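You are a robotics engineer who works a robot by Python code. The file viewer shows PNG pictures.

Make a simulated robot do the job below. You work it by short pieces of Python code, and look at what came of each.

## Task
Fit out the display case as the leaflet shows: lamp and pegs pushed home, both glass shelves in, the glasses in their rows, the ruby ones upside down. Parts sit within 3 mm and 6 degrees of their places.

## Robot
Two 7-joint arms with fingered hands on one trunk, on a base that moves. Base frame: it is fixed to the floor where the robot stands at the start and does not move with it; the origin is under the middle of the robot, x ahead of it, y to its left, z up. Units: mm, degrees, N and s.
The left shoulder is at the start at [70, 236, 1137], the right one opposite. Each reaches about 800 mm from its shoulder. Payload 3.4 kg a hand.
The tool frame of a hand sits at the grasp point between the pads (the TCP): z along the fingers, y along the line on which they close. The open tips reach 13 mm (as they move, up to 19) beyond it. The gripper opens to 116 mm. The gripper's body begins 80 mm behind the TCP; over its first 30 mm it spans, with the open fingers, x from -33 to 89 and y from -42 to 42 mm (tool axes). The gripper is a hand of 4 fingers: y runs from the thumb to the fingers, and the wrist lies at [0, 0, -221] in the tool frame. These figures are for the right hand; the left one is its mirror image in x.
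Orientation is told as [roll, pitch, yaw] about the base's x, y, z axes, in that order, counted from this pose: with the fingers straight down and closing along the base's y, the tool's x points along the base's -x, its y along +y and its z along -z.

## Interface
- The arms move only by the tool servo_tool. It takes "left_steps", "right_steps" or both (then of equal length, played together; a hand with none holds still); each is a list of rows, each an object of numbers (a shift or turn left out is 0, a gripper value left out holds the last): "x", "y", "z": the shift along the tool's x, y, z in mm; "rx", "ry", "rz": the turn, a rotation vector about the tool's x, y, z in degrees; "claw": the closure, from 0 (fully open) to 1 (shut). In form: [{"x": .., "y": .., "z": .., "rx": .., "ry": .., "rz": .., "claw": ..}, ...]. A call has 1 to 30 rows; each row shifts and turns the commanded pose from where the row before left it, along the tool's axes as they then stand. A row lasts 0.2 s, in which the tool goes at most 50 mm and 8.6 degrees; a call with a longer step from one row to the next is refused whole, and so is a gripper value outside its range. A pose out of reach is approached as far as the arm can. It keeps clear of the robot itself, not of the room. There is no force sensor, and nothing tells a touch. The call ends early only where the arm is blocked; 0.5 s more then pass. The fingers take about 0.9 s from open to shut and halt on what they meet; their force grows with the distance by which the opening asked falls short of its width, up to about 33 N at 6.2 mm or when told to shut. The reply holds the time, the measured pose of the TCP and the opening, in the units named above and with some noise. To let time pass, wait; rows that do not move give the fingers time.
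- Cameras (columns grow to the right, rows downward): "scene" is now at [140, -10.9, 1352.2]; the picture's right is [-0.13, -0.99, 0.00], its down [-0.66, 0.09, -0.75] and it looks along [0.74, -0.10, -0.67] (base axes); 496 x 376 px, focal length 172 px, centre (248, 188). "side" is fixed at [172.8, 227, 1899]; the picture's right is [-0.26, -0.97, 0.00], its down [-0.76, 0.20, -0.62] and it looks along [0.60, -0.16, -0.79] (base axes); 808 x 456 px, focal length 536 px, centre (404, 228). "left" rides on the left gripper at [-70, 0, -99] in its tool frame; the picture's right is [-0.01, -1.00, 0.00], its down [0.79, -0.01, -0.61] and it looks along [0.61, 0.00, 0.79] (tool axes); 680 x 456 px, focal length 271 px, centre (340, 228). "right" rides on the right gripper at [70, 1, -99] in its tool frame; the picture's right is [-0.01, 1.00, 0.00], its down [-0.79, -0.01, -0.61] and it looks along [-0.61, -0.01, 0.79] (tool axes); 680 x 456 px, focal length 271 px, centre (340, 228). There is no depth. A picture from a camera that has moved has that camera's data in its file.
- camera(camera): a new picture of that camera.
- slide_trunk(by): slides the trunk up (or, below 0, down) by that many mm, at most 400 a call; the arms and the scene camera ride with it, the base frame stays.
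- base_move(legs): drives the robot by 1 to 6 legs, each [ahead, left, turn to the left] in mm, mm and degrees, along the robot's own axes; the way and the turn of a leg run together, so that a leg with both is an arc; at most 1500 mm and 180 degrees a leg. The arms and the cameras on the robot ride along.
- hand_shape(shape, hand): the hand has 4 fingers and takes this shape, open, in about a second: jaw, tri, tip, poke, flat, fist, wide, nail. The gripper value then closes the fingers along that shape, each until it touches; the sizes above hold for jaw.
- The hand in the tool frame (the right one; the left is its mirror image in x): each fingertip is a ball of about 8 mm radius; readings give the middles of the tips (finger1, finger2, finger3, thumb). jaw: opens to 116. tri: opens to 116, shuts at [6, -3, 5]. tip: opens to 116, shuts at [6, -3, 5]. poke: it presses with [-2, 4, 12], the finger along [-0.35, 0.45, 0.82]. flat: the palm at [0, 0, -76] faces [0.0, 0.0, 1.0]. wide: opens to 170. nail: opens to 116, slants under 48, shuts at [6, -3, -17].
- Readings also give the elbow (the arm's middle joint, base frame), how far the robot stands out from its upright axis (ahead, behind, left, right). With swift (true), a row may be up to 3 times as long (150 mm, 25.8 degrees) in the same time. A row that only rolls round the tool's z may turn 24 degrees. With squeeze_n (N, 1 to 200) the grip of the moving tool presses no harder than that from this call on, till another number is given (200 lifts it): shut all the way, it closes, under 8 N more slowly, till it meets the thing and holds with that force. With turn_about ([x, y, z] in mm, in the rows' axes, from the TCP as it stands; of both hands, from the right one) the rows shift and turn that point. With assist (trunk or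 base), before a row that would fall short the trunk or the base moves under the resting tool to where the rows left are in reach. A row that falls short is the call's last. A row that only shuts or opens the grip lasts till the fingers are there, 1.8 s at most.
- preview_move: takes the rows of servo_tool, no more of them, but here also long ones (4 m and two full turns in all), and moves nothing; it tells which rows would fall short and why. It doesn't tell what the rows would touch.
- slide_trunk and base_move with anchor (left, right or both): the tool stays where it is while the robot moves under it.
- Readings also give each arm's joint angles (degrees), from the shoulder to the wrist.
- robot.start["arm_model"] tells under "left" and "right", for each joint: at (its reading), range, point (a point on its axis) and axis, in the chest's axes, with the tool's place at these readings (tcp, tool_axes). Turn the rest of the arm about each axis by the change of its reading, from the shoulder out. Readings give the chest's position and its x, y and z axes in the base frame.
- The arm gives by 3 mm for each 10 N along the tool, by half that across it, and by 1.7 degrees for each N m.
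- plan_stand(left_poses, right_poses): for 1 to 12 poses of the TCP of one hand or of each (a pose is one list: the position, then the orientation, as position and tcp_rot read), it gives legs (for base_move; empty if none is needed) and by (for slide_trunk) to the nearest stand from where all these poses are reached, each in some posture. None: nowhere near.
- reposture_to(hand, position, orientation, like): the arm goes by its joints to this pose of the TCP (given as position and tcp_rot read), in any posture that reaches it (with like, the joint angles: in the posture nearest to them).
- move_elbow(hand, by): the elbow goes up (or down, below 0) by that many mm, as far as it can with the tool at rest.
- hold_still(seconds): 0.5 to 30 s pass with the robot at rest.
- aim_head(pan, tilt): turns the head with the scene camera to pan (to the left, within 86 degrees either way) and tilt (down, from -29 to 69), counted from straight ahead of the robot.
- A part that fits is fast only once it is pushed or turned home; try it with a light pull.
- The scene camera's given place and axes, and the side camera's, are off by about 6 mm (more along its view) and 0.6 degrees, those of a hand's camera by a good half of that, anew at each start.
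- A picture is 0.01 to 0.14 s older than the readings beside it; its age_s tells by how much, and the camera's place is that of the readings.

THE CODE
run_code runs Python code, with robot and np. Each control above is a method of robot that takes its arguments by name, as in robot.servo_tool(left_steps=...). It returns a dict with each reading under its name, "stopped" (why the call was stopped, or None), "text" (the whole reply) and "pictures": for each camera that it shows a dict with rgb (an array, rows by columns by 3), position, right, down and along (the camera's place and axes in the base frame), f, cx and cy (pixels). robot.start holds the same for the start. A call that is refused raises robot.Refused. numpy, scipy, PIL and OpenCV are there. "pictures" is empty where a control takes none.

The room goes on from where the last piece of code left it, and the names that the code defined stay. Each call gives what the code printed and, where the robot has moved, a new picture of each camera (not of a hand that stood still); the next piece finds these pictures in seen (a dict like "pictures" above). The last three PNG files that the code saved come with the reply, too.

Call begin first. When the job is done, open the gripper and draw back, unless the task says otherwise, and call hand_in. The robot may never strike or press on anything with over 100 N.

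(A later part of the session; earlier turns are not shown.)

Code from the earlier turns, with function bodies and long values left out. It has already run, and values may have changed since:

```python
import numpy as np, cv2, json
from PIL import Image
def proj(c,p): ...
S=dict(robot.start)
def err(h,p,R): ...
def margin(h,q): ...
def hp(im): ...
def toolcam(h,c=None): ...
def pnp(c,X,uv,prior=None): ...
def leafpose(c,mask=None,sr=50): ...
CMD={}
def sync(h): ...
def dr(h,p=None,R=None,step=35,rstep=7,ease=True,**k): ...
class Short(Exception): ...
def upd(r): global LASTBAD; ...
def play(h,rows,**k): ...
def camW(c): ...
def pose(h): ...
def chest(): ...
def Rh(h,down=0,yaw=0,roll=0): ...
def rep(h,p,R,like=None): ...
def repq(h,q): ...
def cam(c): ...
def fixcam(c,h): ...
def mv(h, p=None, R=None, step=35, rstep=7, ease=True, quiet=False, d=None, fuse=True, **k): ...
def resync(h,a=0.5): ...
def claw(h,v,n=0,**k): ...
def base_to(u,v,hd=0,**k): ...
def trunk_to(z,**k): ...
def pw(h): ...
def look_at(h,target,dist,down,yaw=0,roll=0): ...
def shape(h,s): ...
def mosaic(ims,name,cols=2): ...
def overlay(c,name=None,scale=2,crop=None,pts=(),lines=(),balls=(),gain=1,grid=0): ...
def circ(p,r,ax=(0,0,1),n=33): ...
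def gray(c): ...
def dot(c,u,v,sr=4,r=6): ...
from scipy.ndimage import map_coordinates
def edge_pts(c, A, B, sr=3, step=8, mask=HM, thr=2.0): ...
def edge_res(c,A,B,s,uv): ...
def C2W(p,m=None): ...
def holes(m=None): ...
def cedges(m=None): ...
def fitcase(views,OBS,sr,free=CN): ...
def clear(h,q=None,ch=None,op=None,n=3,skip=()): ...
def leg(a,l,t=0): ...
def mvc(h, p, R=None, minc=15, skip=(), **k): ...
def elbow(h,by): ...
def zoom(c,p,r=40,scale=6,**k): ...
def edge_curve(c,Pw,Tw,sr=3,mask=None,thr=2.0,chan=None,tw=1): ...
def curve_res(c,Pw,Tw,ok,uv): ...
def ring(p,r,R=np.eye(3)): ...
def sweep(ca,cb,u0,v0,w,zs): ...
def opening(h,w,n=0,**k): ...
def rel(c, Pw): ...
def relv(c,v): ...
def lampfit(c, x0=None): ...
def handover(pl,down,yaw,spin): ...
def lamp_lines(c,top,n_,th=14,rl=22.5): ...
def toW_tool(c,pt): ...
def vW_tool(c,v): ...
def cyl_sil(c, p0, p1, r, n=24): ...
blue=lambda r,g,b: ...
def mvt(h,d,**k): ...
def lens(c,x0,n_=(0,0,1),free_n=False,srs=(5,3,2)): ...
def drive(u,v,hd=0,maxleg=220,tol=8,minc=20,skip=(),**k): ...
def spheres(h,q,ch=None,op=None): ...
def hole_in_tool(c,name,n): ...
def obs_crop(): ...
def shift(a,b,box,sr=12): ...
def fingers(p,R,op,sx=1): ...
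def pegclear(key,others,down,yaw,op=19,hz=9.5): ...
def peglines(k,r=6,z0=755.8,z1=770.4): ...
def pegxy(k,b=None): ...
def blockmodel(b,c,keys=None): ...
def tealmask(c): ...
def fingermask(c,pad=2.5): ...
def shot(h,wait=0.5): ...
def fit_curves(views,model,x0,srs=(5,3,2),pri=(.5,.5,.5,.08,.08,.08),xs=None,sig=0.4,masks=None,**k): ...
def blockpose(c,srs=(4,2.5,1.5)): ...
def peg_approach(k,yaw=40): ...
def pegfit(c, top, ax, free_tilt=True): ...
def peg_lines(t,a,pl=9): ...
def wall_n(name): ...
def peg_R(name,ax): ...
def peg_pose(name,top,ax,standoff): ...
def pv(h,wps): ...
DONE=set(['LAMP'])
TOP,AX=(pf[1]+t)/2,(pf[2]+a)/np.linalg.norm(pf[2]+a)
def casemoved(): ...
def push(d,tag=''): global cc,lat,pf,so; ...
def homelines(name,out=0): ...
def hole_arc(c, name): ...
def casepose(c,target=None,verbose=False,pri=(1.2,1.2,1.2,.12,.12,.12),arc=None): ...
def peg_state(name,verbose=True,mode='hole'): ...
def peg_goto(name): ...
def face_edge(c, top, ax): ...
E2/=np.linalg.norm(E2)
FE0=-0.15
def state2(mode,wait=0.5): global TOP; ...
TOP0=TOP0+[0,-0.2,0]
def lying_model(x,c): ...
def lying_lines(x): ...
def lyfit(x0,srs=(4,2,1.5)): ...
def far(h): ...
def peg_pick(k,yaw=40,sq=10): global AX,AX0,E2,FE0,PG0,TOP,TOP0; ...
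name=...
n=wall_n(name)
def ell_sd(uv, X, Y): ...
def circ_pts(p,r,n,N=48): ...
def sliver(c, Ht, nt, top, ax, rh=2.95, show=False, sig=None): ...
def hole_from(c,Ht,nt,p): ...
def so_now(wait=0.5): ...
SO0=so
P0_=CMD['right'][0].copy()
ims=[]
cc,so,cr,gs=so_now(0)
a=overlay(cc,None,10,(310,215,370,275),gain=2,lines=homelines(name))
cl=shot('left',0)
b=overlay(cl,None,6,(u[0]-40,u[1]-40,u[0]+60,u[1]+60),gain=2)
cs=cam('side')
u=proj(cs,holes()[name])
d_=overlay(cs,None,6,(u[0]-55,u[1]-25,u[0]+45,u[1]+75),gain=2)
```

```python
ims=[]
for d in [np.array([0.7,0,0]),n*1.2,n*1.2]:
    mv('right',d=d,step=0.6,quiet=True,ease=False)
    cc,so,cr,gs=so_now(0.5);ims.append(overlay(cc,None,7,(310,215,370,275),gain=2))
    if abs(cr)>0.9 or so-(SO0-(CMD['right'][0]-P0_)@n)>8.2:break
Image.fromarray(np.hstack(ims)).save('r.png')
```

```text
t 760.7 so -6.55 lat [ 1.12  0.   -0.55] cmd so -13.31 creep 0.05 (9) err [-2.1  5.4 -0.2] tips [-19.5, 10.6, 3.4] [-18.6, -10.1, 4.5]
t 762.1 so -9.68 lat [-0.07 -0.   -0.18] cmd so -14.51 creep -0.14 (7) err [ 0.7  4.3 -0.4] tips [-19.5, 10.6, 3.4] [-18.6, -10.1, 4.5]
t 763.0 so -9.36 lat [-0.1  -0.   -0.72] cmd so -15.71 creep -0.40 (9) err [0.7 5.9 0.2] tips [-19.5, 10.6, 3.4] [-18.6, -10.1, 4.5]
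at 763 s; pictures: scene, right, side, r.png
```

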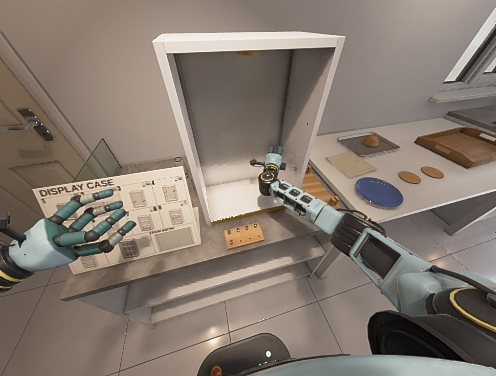

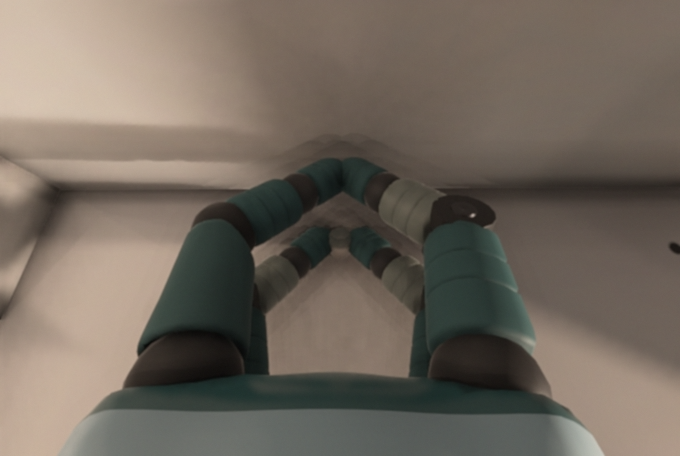

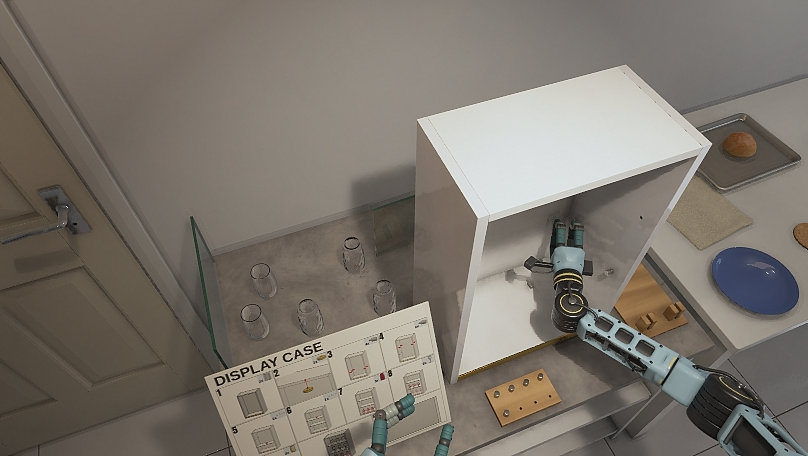

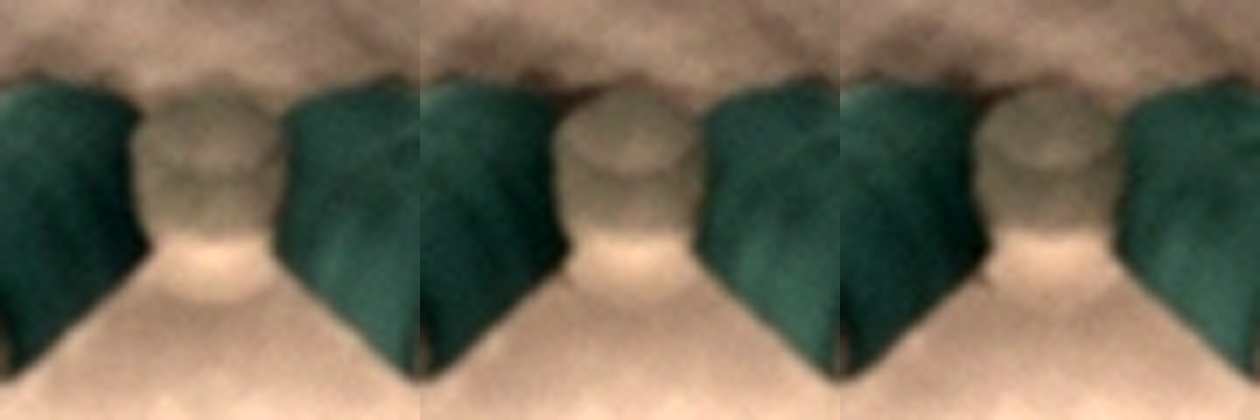

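```python
mv('right',d=-n*5.7,step=2,quiet=True,ease=False);cc,so1,cr,gs=so_now(0.5)
mv('right',d=-n*3,step=1,quiet=True,ease=False);cc,so2,cr,gs=so_now(0.5)
mv('right',d=n*2.2,step=1,quiet=True,ease=False)
opening('right',26)
mv('right',d=-n*22,step=6,quiet=True)
DONE.add(name)
mv('right',d=[-45,0,0]-n*25,step=15,quiet=True)
c=shot('right');cc=casepose(c);u=proj(cc,holes()[name])
a=overlay(cc,None,8,(u[0]-35,u[1]-40,u[0]+35,u[1]+30),gain=2,lines=homelines(name));b=overlay(cc,None,8,(u[0]-35,u[1]-40,u[0]+35,u[1]+30),gain=2)
Image.fromarray(np.hstack([a,b])).save('r.png');print(casemoved())
```

```text
t 764.4 so -8.86 lat [ 0.26 -0.   -0.83] cmd so -10.01 creep -0.02 (9) err [0.5 0.7 0.2] tips [-19.5, 10.6, 3.4] [-18.6, -10.1, 4.5]
t 765.9 so -8.90 lat [ 0.4   0.   -0.28] cmd so -7.01 creep -0.00 (10) err [-0.6 -3.4 -0.8] tips [-19.5, 10.6, 3.4] [-18.6, -10.1, 4.5]
right opening 26.9 [[18.5, 20.9, 4.3], [-19.5, 22.3, 4.6], [-18.3, -22.1, 4.2], [19.4, -20.8, 5.4]]
[[0.0, 0.0], [0.0, 0.0], [0.0, 0.0], [0.0, 0.0]]
at 772 s; pictures: scene, right, left, side, r.png
```

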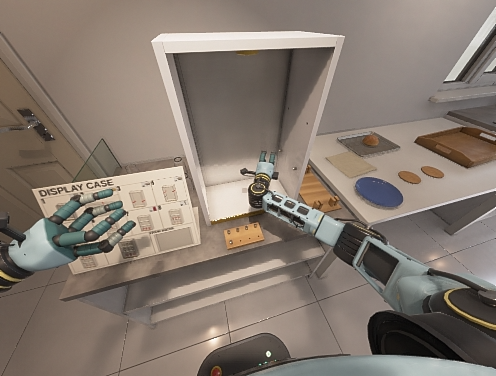

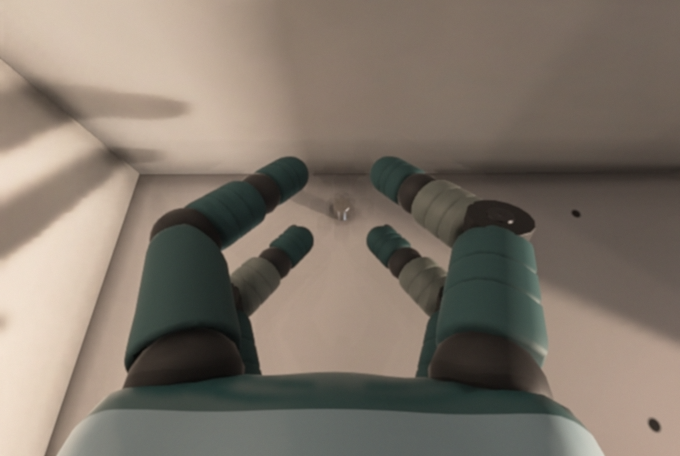

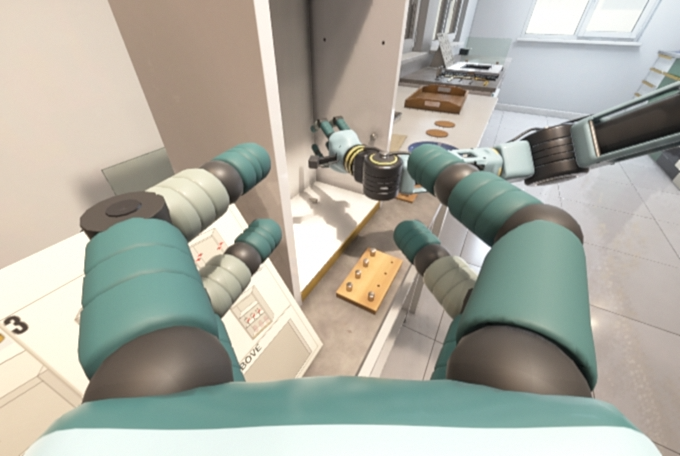

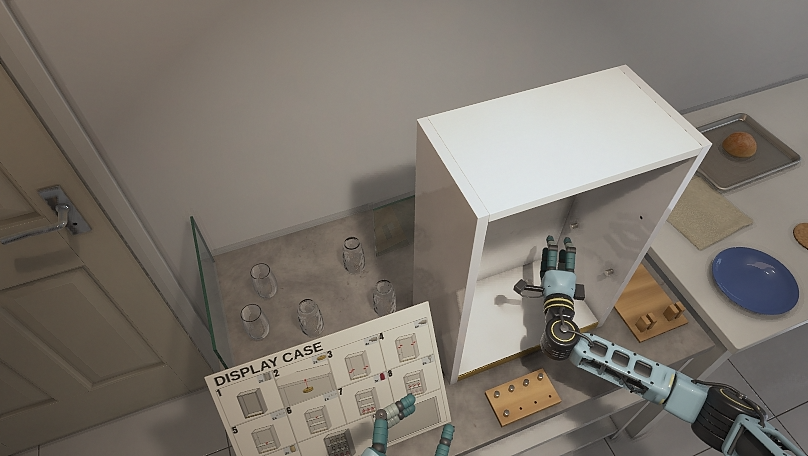

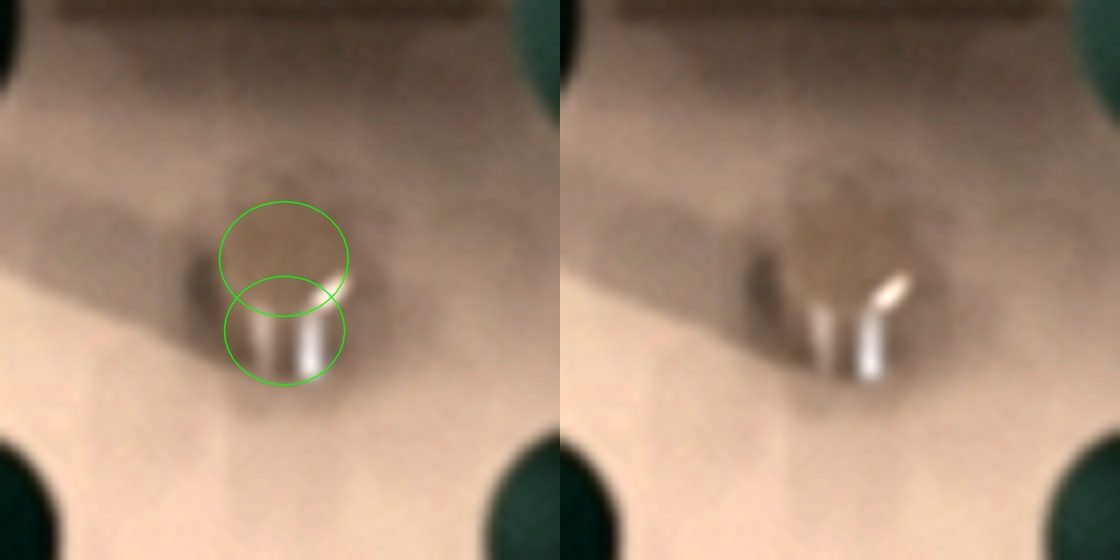

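```python
def peg_leave(name):
    s=1 if name[0]=='L' else -1;p,R=CMD['right']
    mvc('right',[min(p[0],630),-260+s*60,p[2]],R,quiet=True)
    if name[2]=='2': mvc('right',[590,-260+s*40,1030],R,quiet=True)
    mvc('right',[580,-260+10*s,930.],Rh('right',15,12*s+5,45*s),quiet=True)
def peg_align():
    global n,so,SO0,P0_
    n=wall_n(name);ims=[]
    for it in range(3):
        cc,so,lat=state2('hole');ims.append(overlay(cc,None,6,(310,215,370,275),gain=2,lines=[circ(holes()[name],2.95,n)]))
        if name not in cc['seen']: raise Short('hole not seen')
        if np.linalg.norm(lat)<1.5:break
        mv('right',d=lat+n*(so-25),step=2,quiet=True,ease=False)
    mv('right',d=lat+n*(so-12.5),step=4,quiet=True)
    c=shot('right');DONE.add(name)
    try:c0=casepose(c)
    finally:DONE.discard(name)
    Ht=rel(c0,holes()[name]);nt=relv(c0,n);p,im,e=sliver(c0,Ht,nt,TOP,AX,show=True,sig=1)
    H2=hole_from(c0,Ht,nt,p);v=H2-(TOP+AX*24);so=v@nt;lat=CMD['right'][1]@(v-so*nt);print('sliver',p,round(e,1),'so %.2f'%so,'lat',lat,'creep',face_edge(c,TOP0,AX)[0]-FE0)
    ims+=[overlay(c0,None,6,(310,215,370,275),gain=2),cv2.cvtColor(cv2.resize(np.clip(im*255/im.max(),0,255).astype(np.uint8),(600,360),interpolation=0),cv2.COLOR_GRAY2RGB)]
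    SO0=so;P0_=CMD['right'][0].copy();return lat,ims
peg_leave('RB1')
ok,ims=peg_pick((0,0));print(ok,TOP,AX,S['t'])
Image.fromarray(np.hstack(ims)).save('p.png')
if ok:
    name='LF1';peg_goto(name);lat,ims=peg_align();Image.fromarray(np.hstack(ims)).save('r.png')
```

```text
right opening 23.0 [[19.0, 19.7, 3.0], [-18.2, 19.3, 4.5], [-19.4, -18.9, 3.8], [18.7, -20.5, 4.7]]
peg in tool [-34.91   1.45  11.58] move [ -0.49  -2.04 -11.39] fit 0.13 [-0.83 -0.3   0.08  0.02  0.01  0.01]
peg in tool [-24.53   0.76   7.77] move [ 0.5 -0.3 -6.5] fit 0.12 [ 0.28  0.17 -0.36  0.02  0.13 -0.02]
peg in tool [-19.17   0.09   4.03] move [-0.35 -0.15  0.01] fit 0.1 [-1.11  0.38 -0.07  0.    0.2  -0.08]
right opening 16.3 [[19.0, 14.5, 4.1], [-19.4, 14.9, 3.9], [-19.0, -14.8, 4.3], [18.7, -15.6, 4.1]]
right opening 0.7 [[19.0, 6.1, 4.3], [-19.1, 12.0, 3.5], [-18.8, -10.5, 3.8], [19.5, -4.5, 3.4]]
grip [-14.57   0.28   1.78] [-0.87 -0.    0.5 ] axis at pair [-19.     0.28   4.31] [[19.0, 6.1, 4.3], [-19.1, 12.0, 3.5], [-18.8, -10.5, 3.8], [19.5, -4.5, 3.4]] fe (np.float64(0.2896973324566236), np.float32(49.675095))
lifted [ 0.6  -0.    0.41] 0.062035595679144157 fe (np.float64(0.3138487546940698), np.float32(57.486572))
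True [-14.57   0.47   1.78] [-0.87 -0.    0.5 ] 793.5
right -> [ 637.49 -141.12  938.78] err [-0.2  2.4  0.9] [-0.14 -0.32 -0.38] q [  6   4 -18 102  41 -20 146] open 0.7
   clear [(33, 'tip', 'caseL'), (84, 'tip', 'leaf6'), (84, 'tip', 'leaf7')] elbow [ 161. -342.  879.]
t 801.1 hole standoff 23.17 lat [-1.01 -0.01 -1.02] creep -1.19 (8) err [-0.2  2.4  1. ] ['LF1', 'LF2', 'LB1', 'LB2'] tips 12.0 -10.5
sliver [ 0.43 -0.04  0.79  3.18  0.95  6.69] 4.7 so 13.11 lat [-0.98 -0.01  0.48] creep -1.1701724758475809
at 803 s; pictures: scene, right, left, side, p.png, r.png
```

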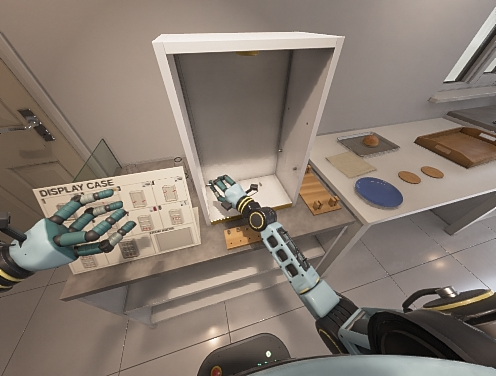

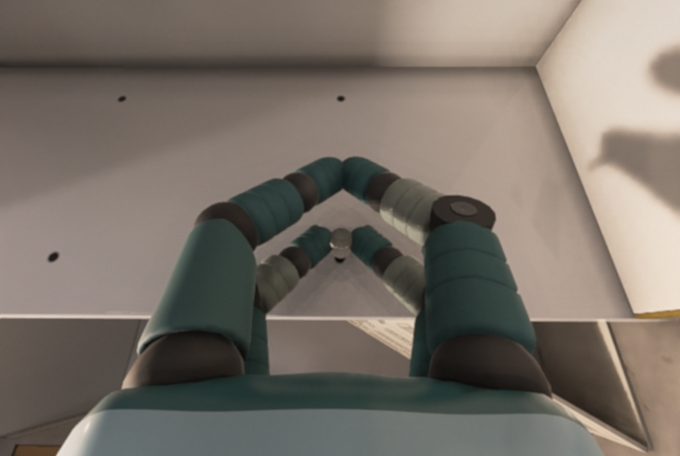

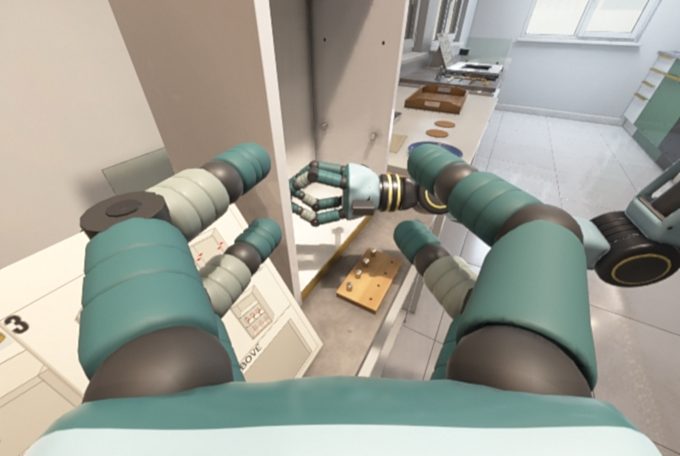

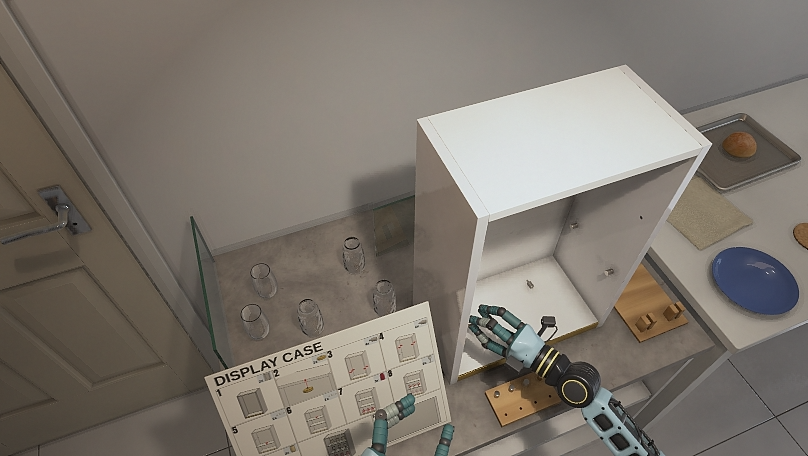

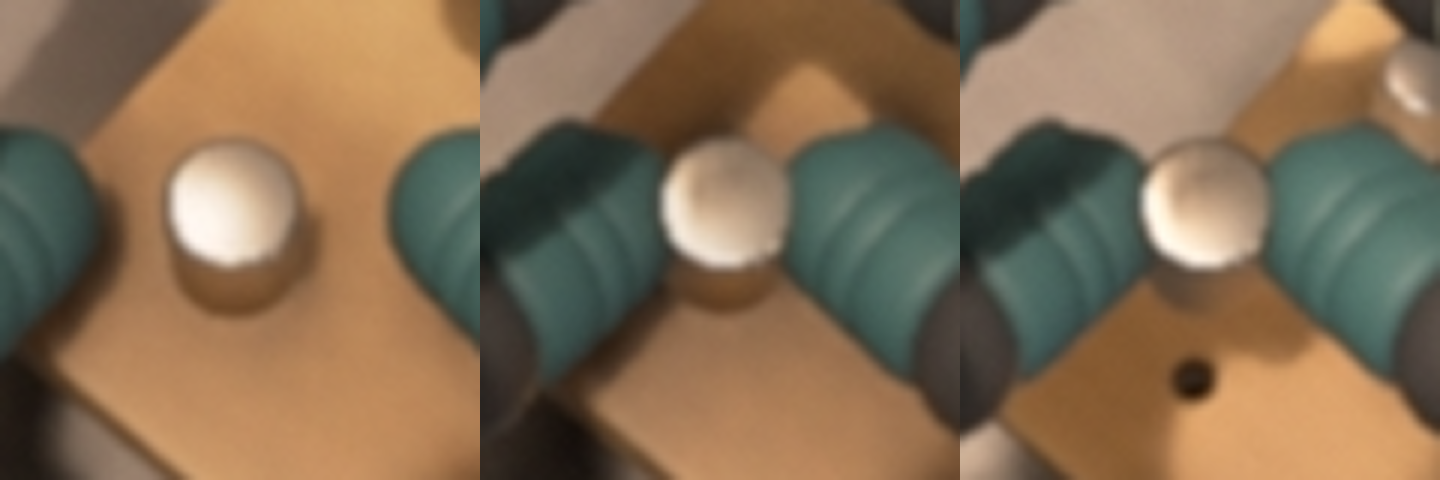

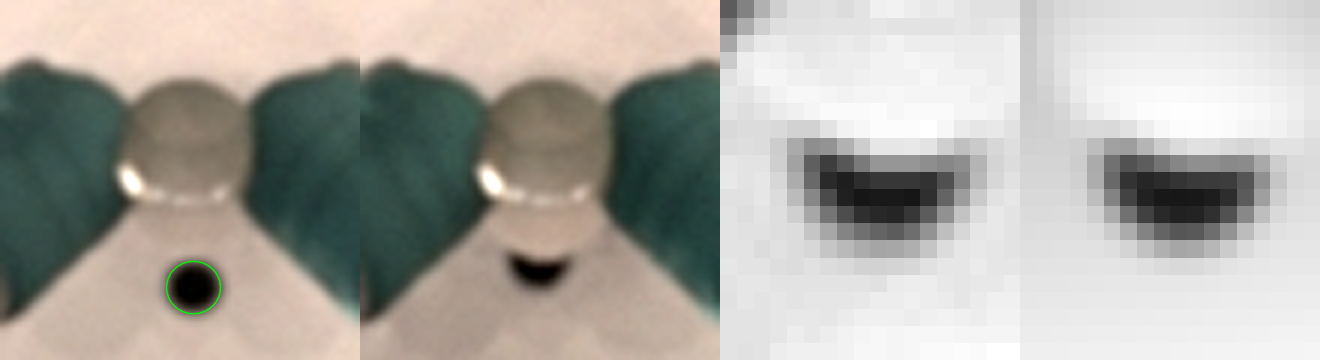

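```python
TOP=TOP0.copy()
def top_edge(c,top,ax):
    tc=toolcam('right',c);e2=np.cross(ax,[0,1.,0]);e2/=np.linalg.norm(e2)
    u,v=proj(tc,top-e2*5.8);G=cv2.GaussianBlur(gray(c),(0,0),0.6);k=np.arange(-4,4.1,0.25);pr=np.mean([map_coordinates(G,[v+k,np.full_like(k,u+o)],order=1) for o in(-1,0,1)],0)
    g_=abs(pr[4:]-pr[:-4]);j=g_.argmax();w=np.clip(g_-0.7*g_[j],0,None)*(abs(np.arange(len(g_))-j)<7);o=(w*k[2:-2]).sum()/w.sum()
    return o/(v-proj(tc,top-e2*6.8)[1]),g_[j]
def hole_state():
    c=shot('right');cc=casepose(c,name);ht=rel(cc,holes()[name]);nt=relv(cc,n);v=ht-(TOP+AX*24);so=v@nt;lat=CMD['right'][1]@(v-so*nt)
    print('hole so %.2f'%so,'lat',lat,cc['seen'],'top edge',np.round(top_edge(c,TOP,AX),2));return cc,so,lat
def sliver_state(wait=0.5):
    global so,SO0,P0_
    c=shot('right',wait);DONE.add(name)
    try:c0=casepose(c)
    finally:DONE.discard(name)
    Ht=rel(c0,holes()[name]);nt=relv(c0,n);p,im,e=sliver(c0,Ht,nt,TOP,AX,show=True,sig=1)
    tip=TOP+AX*24+np.array([0,1,0])*p[2]*0.54+E2*(p[3]-1.0)*0.54
    H2=hole_from(c0,Ht,nt,p);v=H2-tip;so=v@nt;lat=CMD['right'][1]@(v-so*nt);print('sliver',p,round(e,1),'so %.2f'%so,'lat',lat,'top edge',np.round(top_edge(c,TOP,AX),2))
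    SO0=so;P0_=CMD['right'][0].copy()
    return lat,p,[overlay(c0,None,6,(310,215,370,275),gain=2),cv2.cvtColor(cv2.resize(np.clip(im*255/im.max(),0,255).astype(np.uint8),(600,360),interpolation=0),cv2.COLOR_GRAY2RGB)]
def peg_align():
    global n
    n=wall_n(name);ims=[]
    for it in range(3):
        cc,so,lat=hole_state();ims.append(overlay(cc,None,6,(310,215,370,275),gain=2,lines=[circ(holes()[name],2.95,n)]))
        if name not in cc['seen']: raise Short('hole not seen')
        if np.linalg.norm(lat)<2:break
        mv('right',d=lat+n*(so-25),step=2,quiet=True,ease=False)
    mv('right',d=lat+n*(so-12.5),step=4,quiet=True)
    lat,p,im=sliver_state();return lat,p,ims+im
def so_now(wait=0.5):
    c=shot('right',wait);was=name in DONE;DONE.add(name)
    try: cc=casepose(c)
    finally:
        if not was:DONE.discard(name)
    fe,gs=face_edge(c,TOP0,AX);te,g2=top_edge(c,TOP0,AX);ht=rel(cc,holes()[name]);nt=relv(cc,wall_n(name));v=ht-(TOP+AX*24);so=v@nt;cs=SO0-(CMD['right'][0]-P0_)@wall_n(name)
    print('t %.1f so %.2f cmd %.2f over %.2f'%(S['t'],so,cs,so-cs),'lat',(CMD['right'][1]@(v-so*nt)).round(2),'edges %.2f (%.0f) %.2f (%.0f)'%(fe-FE0,gs,te,g2),'err',err('right',*CMD['right'])[0])
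    return cc,so,so-cs,(fe,te)
def peg_enter(lat):
    ims=[];mv('right',d=lat+n*(SO0-1.5),step=2.5,quiet=True)
    cc,so,ov0,e0=so_now();ims.append(overlay(cc,None,5,(310,215,370,275),gain=2))
    for i in range(5):
        mv('right',d=n*1.2,step=0.6,quiet=True,ease=False)
        cc,so,ov,e=so_now(0);ims.append(overlay(cc,None,5,(310,215,370,275),gain=2))
        if ov-ov0>1.5 or so<-3 or min(abs(e[0]-e0[0]),abs(e[1]-e0[1]))>0.5:break
    return so,ov-ov0,ims
lat,p,ims=sliver_state(0)
so,ov,ims=peg_enter(lat);Image.fromarray(np.hstack(ims)).save('r.png')
```

```text
sliver [ 0.4  -0.05  0.71  1.06  0.97  5.67] 2.7 so 13.11 lat [0.24 0.   0.87] top edge [ 0.66 17.31]
t 805.4 so 1.11 cmd 1.50 over -0.39 lat [ 0.23  0.   -0.14] edges -1.20 (8) 0.57 (11) err [1.9 1.5 0.1]
t 806.1 so 0.04 cmd 0.30 over -0.26 lat [ 0.17  0.   -0.27] edges -1.20 (10) 0.60 (10) err [ 1.3  1.3 -0.2]
t 806.9 so -0.83 cmd -0.90 over 0.07 lat [ 0.11  0.   -0.42] edges -1.21 (8) 0.56 (9) err [ 0.7  2.2 -0. ]
t 807.5 so -1.48 cmd -2.10 over 0.62 lat [ 0.15  0.   -0.15] edges -1.22 (7) 0.33 (8) err [ 2.2  1.  -0.1]
t 808.4 so -2.54 cmd -3.30 over 0.76 lat [ 0.46  0.01 -0.04] edges -1.26 (6) 0.24 (8) err [1.1 1.6 0.3]
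t 809.3 so -2.71 cmd -4.50 over 1.79 lat [-0.12 -0.   -0.3 ] edges -1.52 (5) 0.19 (8) err [ 0.9 -0.8 -0.1]
at 809 s; pictures: scene, right, left, side, r.png
```

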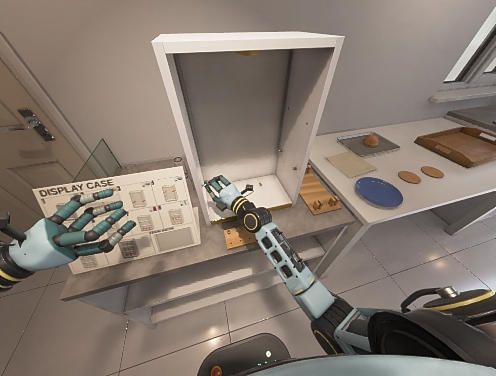

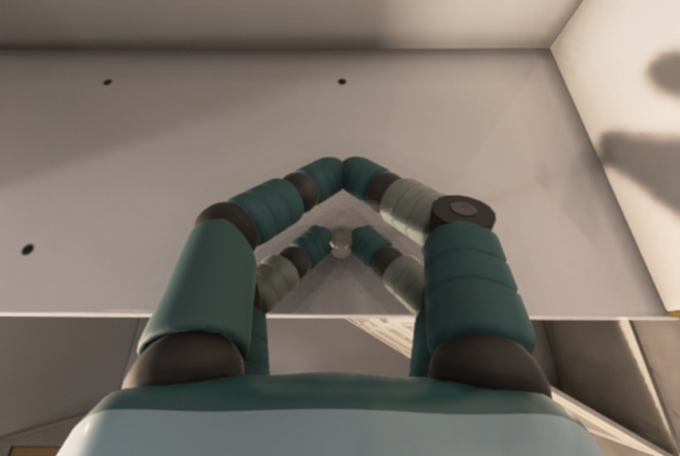

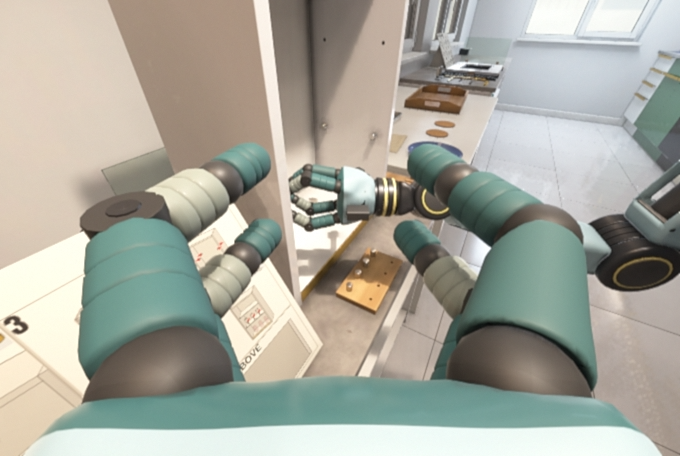

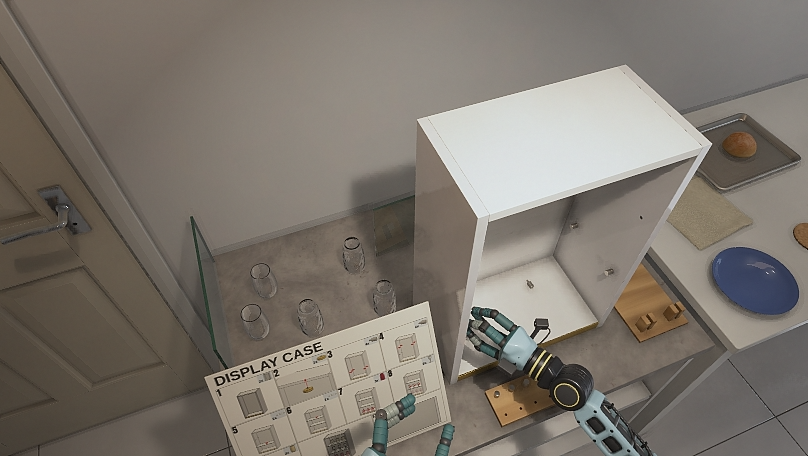

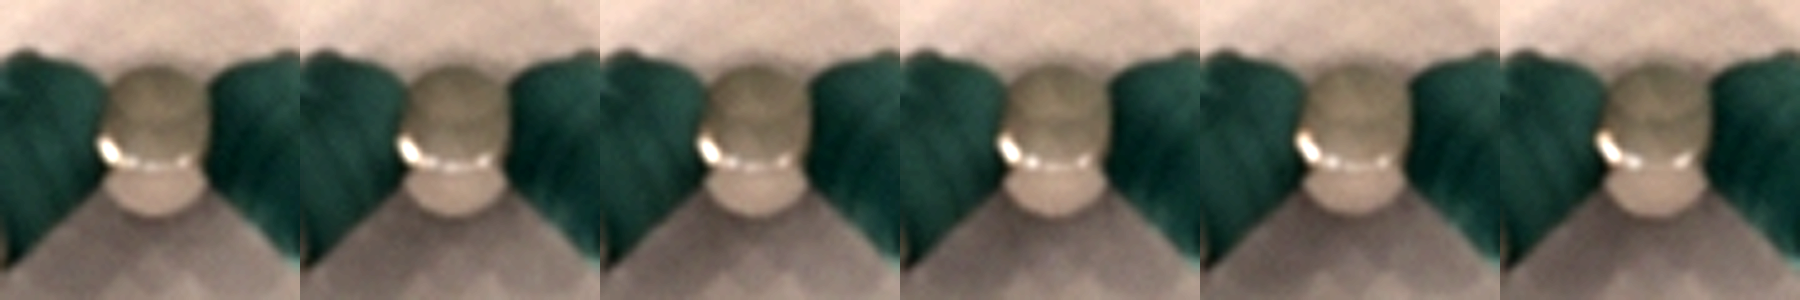

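```python
def peg_home(ov0=0,maxov=7.6,N=10):
    ims=[];claw('right',1,squeeze_n=25);last=None;e0=None
    for i in range(N):
        mv('right',d=n*1.5,step=0.75,quiet=True,ease=False)
        cc,so,ov,e=so_now(0);ims.append(overlay(cc,None,4,(315,220,365,270),gain=2));e0=e0 or e
        if min(abs(e[0]-e0[0]),abs(e[1]-e0[1]))>0.9 or ov-ov0>maxov or (so<-8.8 and ov-ov0>5):break
    return so,ov-ov0,ims
mv('right',d=[-0.5,0,0],quiet=True);cc,so,ov,e=so_now(0)
so,ov,ims=peg_home(-0.4);Image.fromarray(np.hstack(ims)).save('r.png')
```

```text
t 809.5 so -2.77 cmd -4.50 over 1.74 lat [-0.25 -0.   -0.36] edges -1.59 (5) 0.13 (8) err [ 1.5 -0.9 -0. ]
right opening 1.1 [[19.9, 5.9, 3.5], [-18.6, 10.8, 4.6], [-18.9, -10.2, 4.2], [18.6, -3.0, 2.7]]
t 810.8 so -3.69 cmd -6.00 over 2.31 lat [ 0.4   0.01 -0.28] edges -0.05 (6) 0.43 (7) err [ 0.9 -0.4  0.6]
t 811.5 so -4.83 cmd -7.50 over 2.68 lat [ 0.67  0.01 -0.32] edges -0.01 (9) -0.80 (6) err [ 0.9 -1.1  1.2]
t 812.0 so -5.85 cmd -9.00 over 3.15 lat [ 0.4   0.01 -0.63] edges 0.01 (9) -0.74 (6) err [ 1.  -1.9  0.5]
t 812.6 so -6.20 cmd -10.50 over 4.31 lat [ 0.57  0.01 -0.71] edges -0.04 (11) -0.77 (7) err [ 0.8 -3.   0.6]
t 813.4 so -9.21 cmd -12.00 over 2.80 lat [ 0.08  0.   -0.52] edges -1.25 (8) -0.72 (6) err [ 1.6 -1.5  0.8]
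at 813 s; pictures: scene, right, left, side, r.png
```

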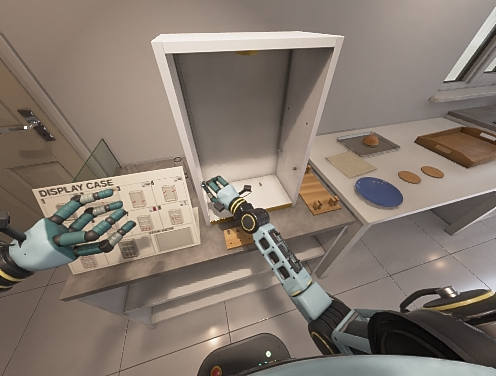

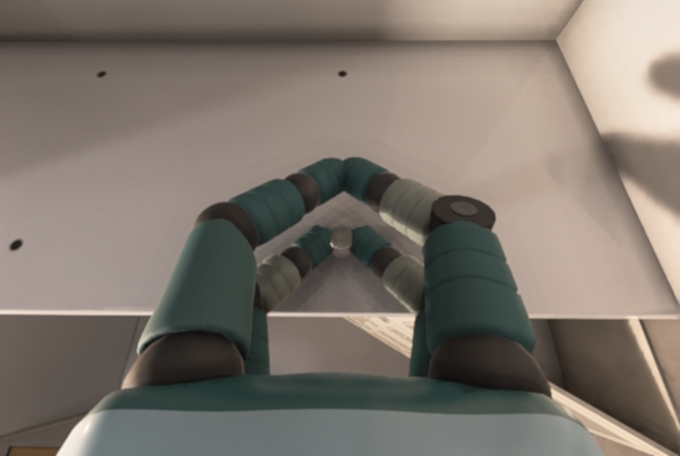

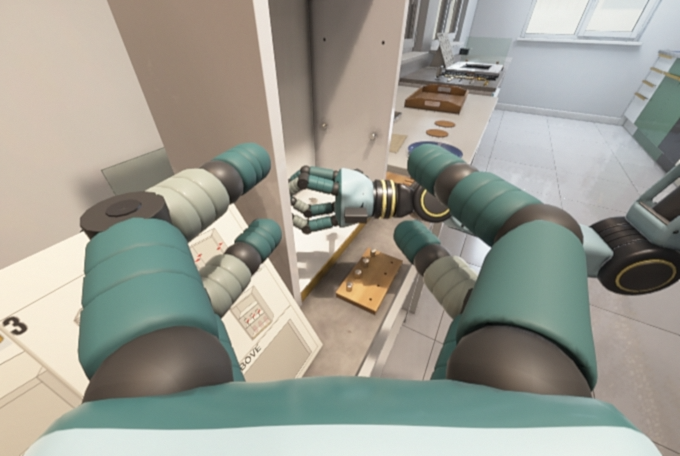

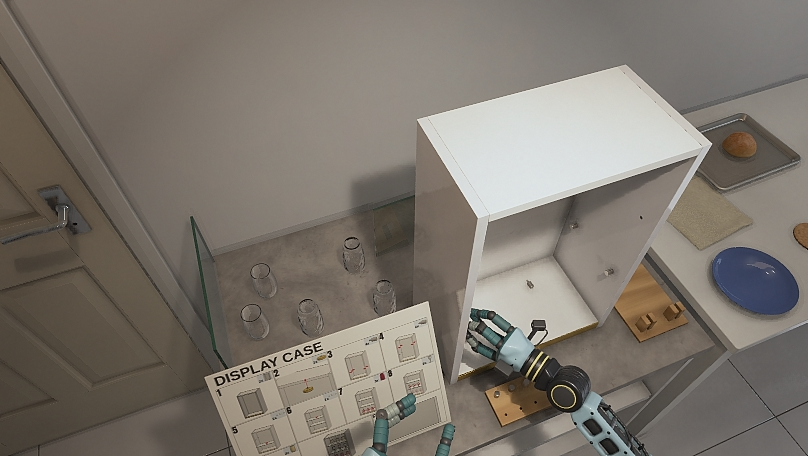

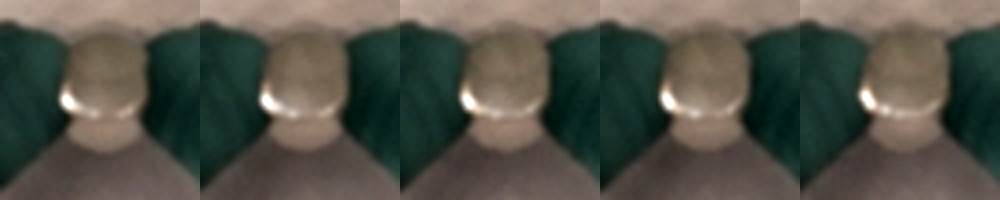

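```python
def peg_finish(ov0):
    cc,so,ov,e=so_now(0)
    if ov-ov0<4.5:
        mv('right',d=n*(5-(ov-ov0)),step=0.75,quiet=True,ease=False);cc,so,ov,e=so_now(0)
    mv('right',d=-n*(ov-ov0),step=2,quiet=True,ease=False);cc,so1,ov,e=so_now(0.5)
    mv('right',d=-n*(ov-ov0+2.2),step=1,quiet=True,ease=False);cc,so2,ov,e=so_now(0.5)
    mv('right',d=-n*(ov-ov0),step=1,quiet=True,ease=False)
    print('pull moved it',so2-so1)
    if so2-so1>1.0 or so1>-8: raise Short('not fast')
    opening('right',26)
    mv('right',d=-n*22,step=6,quiet=True);DONE.add(name)
    mv('right',d=[-45,0,0]-n*25,step=15,quiet=True)
    c=shot('right');cc=casepose(c);u=proj(cc,holes()[name]);print(casemoved())
    return [overlay(cc,None,6,(u[0]-35,u[1]-40,u[0]+35,u[1]+30),gain=2,lines=L) for L in(homelines(name),())]
ims=peg_finish(-0.4);Image.fromarray(np.hstack(ims)).save('r.png')
```

```text
t 813.4 so -9.21 cmd -12.00 over 2.79 lat [ 0.08  0.   -0.51] edges -1.25 (9) -0.84 (8) err [ 1.6 -1.5  0.8]
t 814.5 so -10.31 cmd -13.81 over 3.50 lat [ 0.07 -0.   -0.36] edges 0.07 (7) -0.69 (7) err [ 3.  -1.5 -0.9]
t 815.7 so -9.91 cmd -9.91 over -0.00 lat [ 0.12  0.   -0.47] edges 0.07 (10) -0.85 (8) err [ 3.1  2.  -0.7]
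t 817.1 so -9.59 cmd -7.31 over -2.28 lat [-0.03 -0.   -0.13] edges -1.21 (6) -0.89 (8) err [2.3 4.  0.4]
pull moved it 0.3167051598404722
right opening 26.3 [[19.1, 21.2, 4.5], [-19.5, 22.4, 4.8], [-18.3, -22.3, 5.0], [19.6, -21.8, 5.1]]
[[0.0, 0.0], [0.0, 0.0], [0.0, 0.0], [0.0, 0.0]]
at 822 s; pictures: scene, right, left, side, r.png
```

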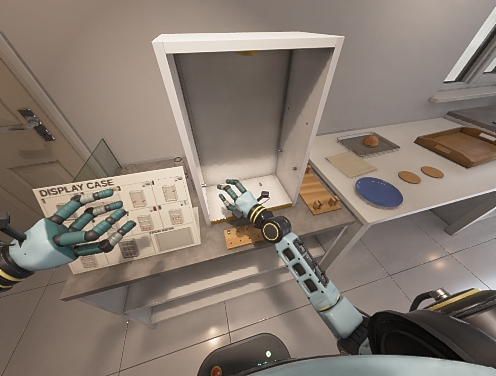

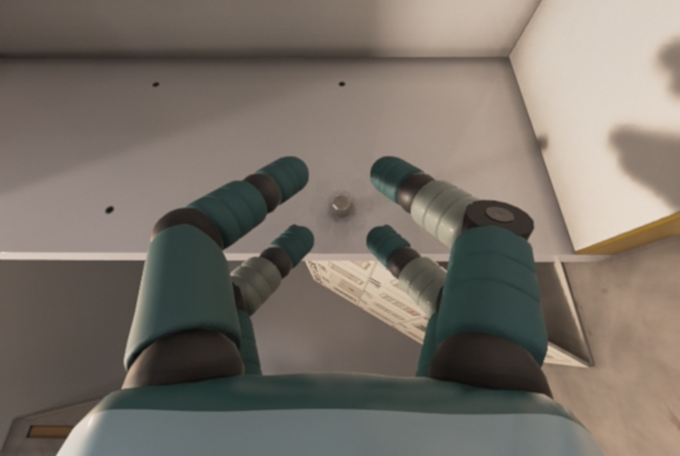

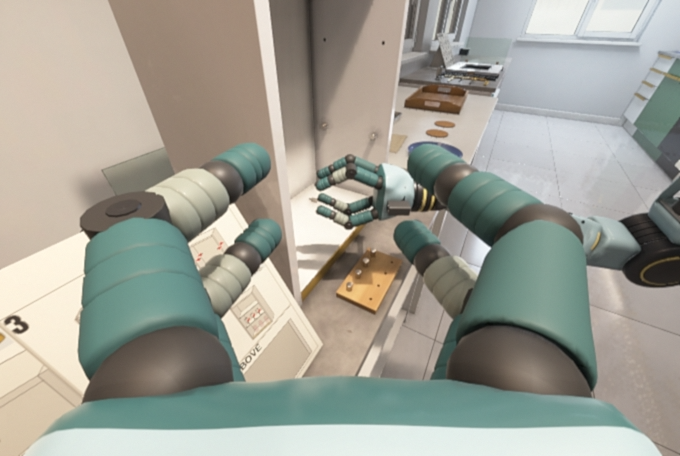

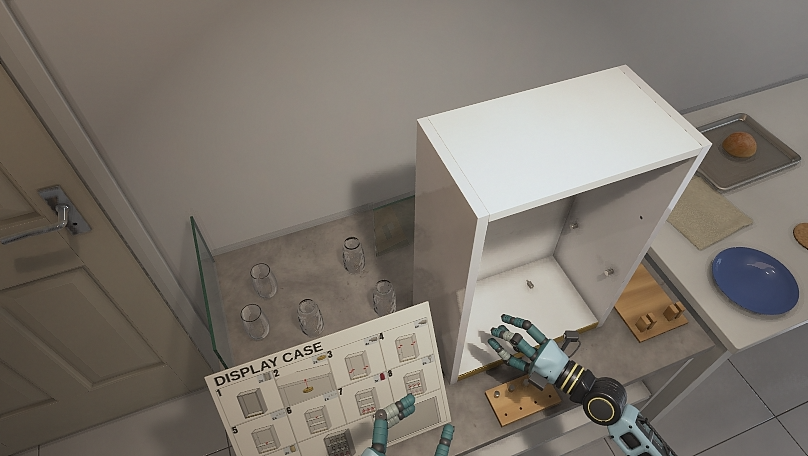

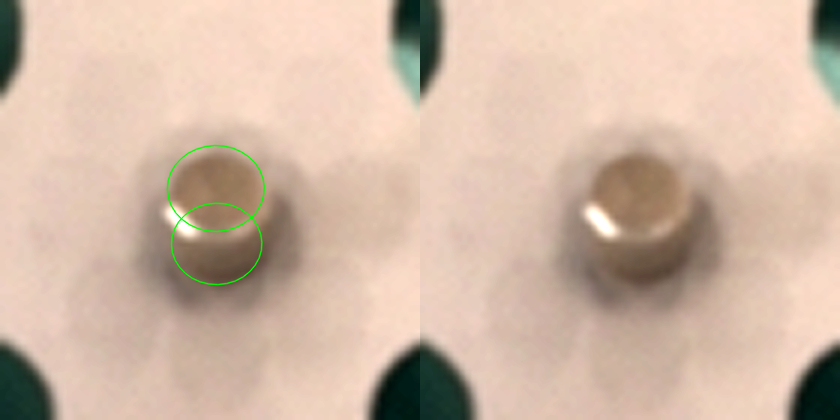

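```python
peg_leave('LF1')
ok,ims=peg_pick((1,3));print(ok,TOP,AX,S['t'])
Image.fromarray(np.hstack(ims)).save('p.png')
if ok:
    name='LB1';peg_goto(name);lat,p,ims=peg_align();Image.fromarray(np.hstack(ims)).save('r.png')
    if np.linalg.norm(lat)<1.5 and abs(p[3]-1)<1 and abs(p[2])<1.2:
        so,ov,ims=peg_enter(lat);Image.fromarray(np.hstack(ims)).save('e.png')
```

```text
peg in tool [-35.61   0.6   12.  ] move [ -1.03  -1.38 -12.21] fit 0.21 [-1.81 -0.3  -0.64  0.01  0.36 -0.02]
peg in tool [-23.56  -0.5    6.75] move [-0.61  0.4  -5.15] fit 0.15 [-0.54 -0.26  0.22 -0.    0.04 -0.08]
peg in tool [-19.58   1.09   4.39] move [ 0.38 -0.84 -0.52] fit 0.14 [-0.6   0.38  0.08  0.03  0.06  0.05]
peg in tool [-19.12   0.04   4.27] move [-0.2   0.04 -0.06] fit 0.15 [-0.76  0.06 -0.15  0.04  0.03 -0.13]
right opening 15.3 [[18.8, 15.5, 4.0], [-18.8, 16.7, 5.4], [-18.9, -17.5, 5.2], [19.2, -16.7, 4.9]]
right opening 0.3 [[18.6, 5.9, 4.2], [-18.5, 11.2, 5.2], [-19.1, -12.4, 5.8], [19.3, -5.5, 3.9]]
grip [-15.19   0.34   1.82] [-0.87 -0.    0.5 ] axis at pair [-19.     0.34   4.03] [[18.6, 5.9, 4.2], [-18.5, 11.2, 5.2], [-18.8, -10.8, 4.7], [19.3, -5.5, 3.9]] fe (np.float64(-0.45598257526318375), np.float32(32.672226))
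lifted [-0.01 -0.4   1.31] 0.032385558264281016 fe (np.float64(-0.4011299457023979), np.float32(40.64379))
True [-14.99   0.33   2.17] [-0.88 -0.    0.48] 843.5
right -> [ 772.06 -140.93  938.66] err [ 2.2  0.8 -0.8] [ 0.   -0.5   0.03] q [ 38   8 -31  62  91  -7 112] open 0.7
   clear [(8, 'tip', 'caseK'), (35, 'tip', 'caseL'), (106, 'finger', 'leaf7')] elbow [ 291. -355.  948.]
hole so 24.64 lat [-1.67 -0.01 -0.79] ['LB1', 'LB2'] top edge [-1.7  2.1]
sliver [ 0.62  0.8  -0.03  0.95  0.83 12.99] 2.3 so 11.38 lat [ 0.47  0.   -0.16] top edge [0.51 5.46]
t 856.7 so 1.99 cmd 1.50 over 0.49 lat [ 1.13  0.   -0.19] edges 0.02 (9) -1.53 (6) err [0.9 1.2 0.2]
t 857.3 so 0.65 cmd 0.30 over 0.35 lat [1.45 0.01 0.15] edges -0.02 (9) -1.48 (5) err [0.5 0.2 1.3]
t 858.2 so -1.04 cmd -0.90 over -0.14 lat [ 0.8   0.   -0.06] edges 0.07 (8) -1.56 (6) err [0.4 2.1 0.3]
t 858.9 so -1.43 cmd -2.10 over 0.67 lat [1.07 0.01 0.18] edges 0.22 (7) -1.54 (6) err [0.  1.1 0.1]
t 859.6 so -2.25 cmd -3.30 over 1.05 lat [ 0.76  0.   -0.28] edges 0.18 (7) -1.59 (6) err [0.9 0.1 1.2]
t 860.3 so -3.19 cmd -4.50 over 1.31 lat [1.06 0.01 0.02] edges 0.15 (6) -1.54 (6) err [ 1.   0.2 -0.2]
at 860 s; pictures: scene, right, left, side, p.png, r.png, e.png
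```

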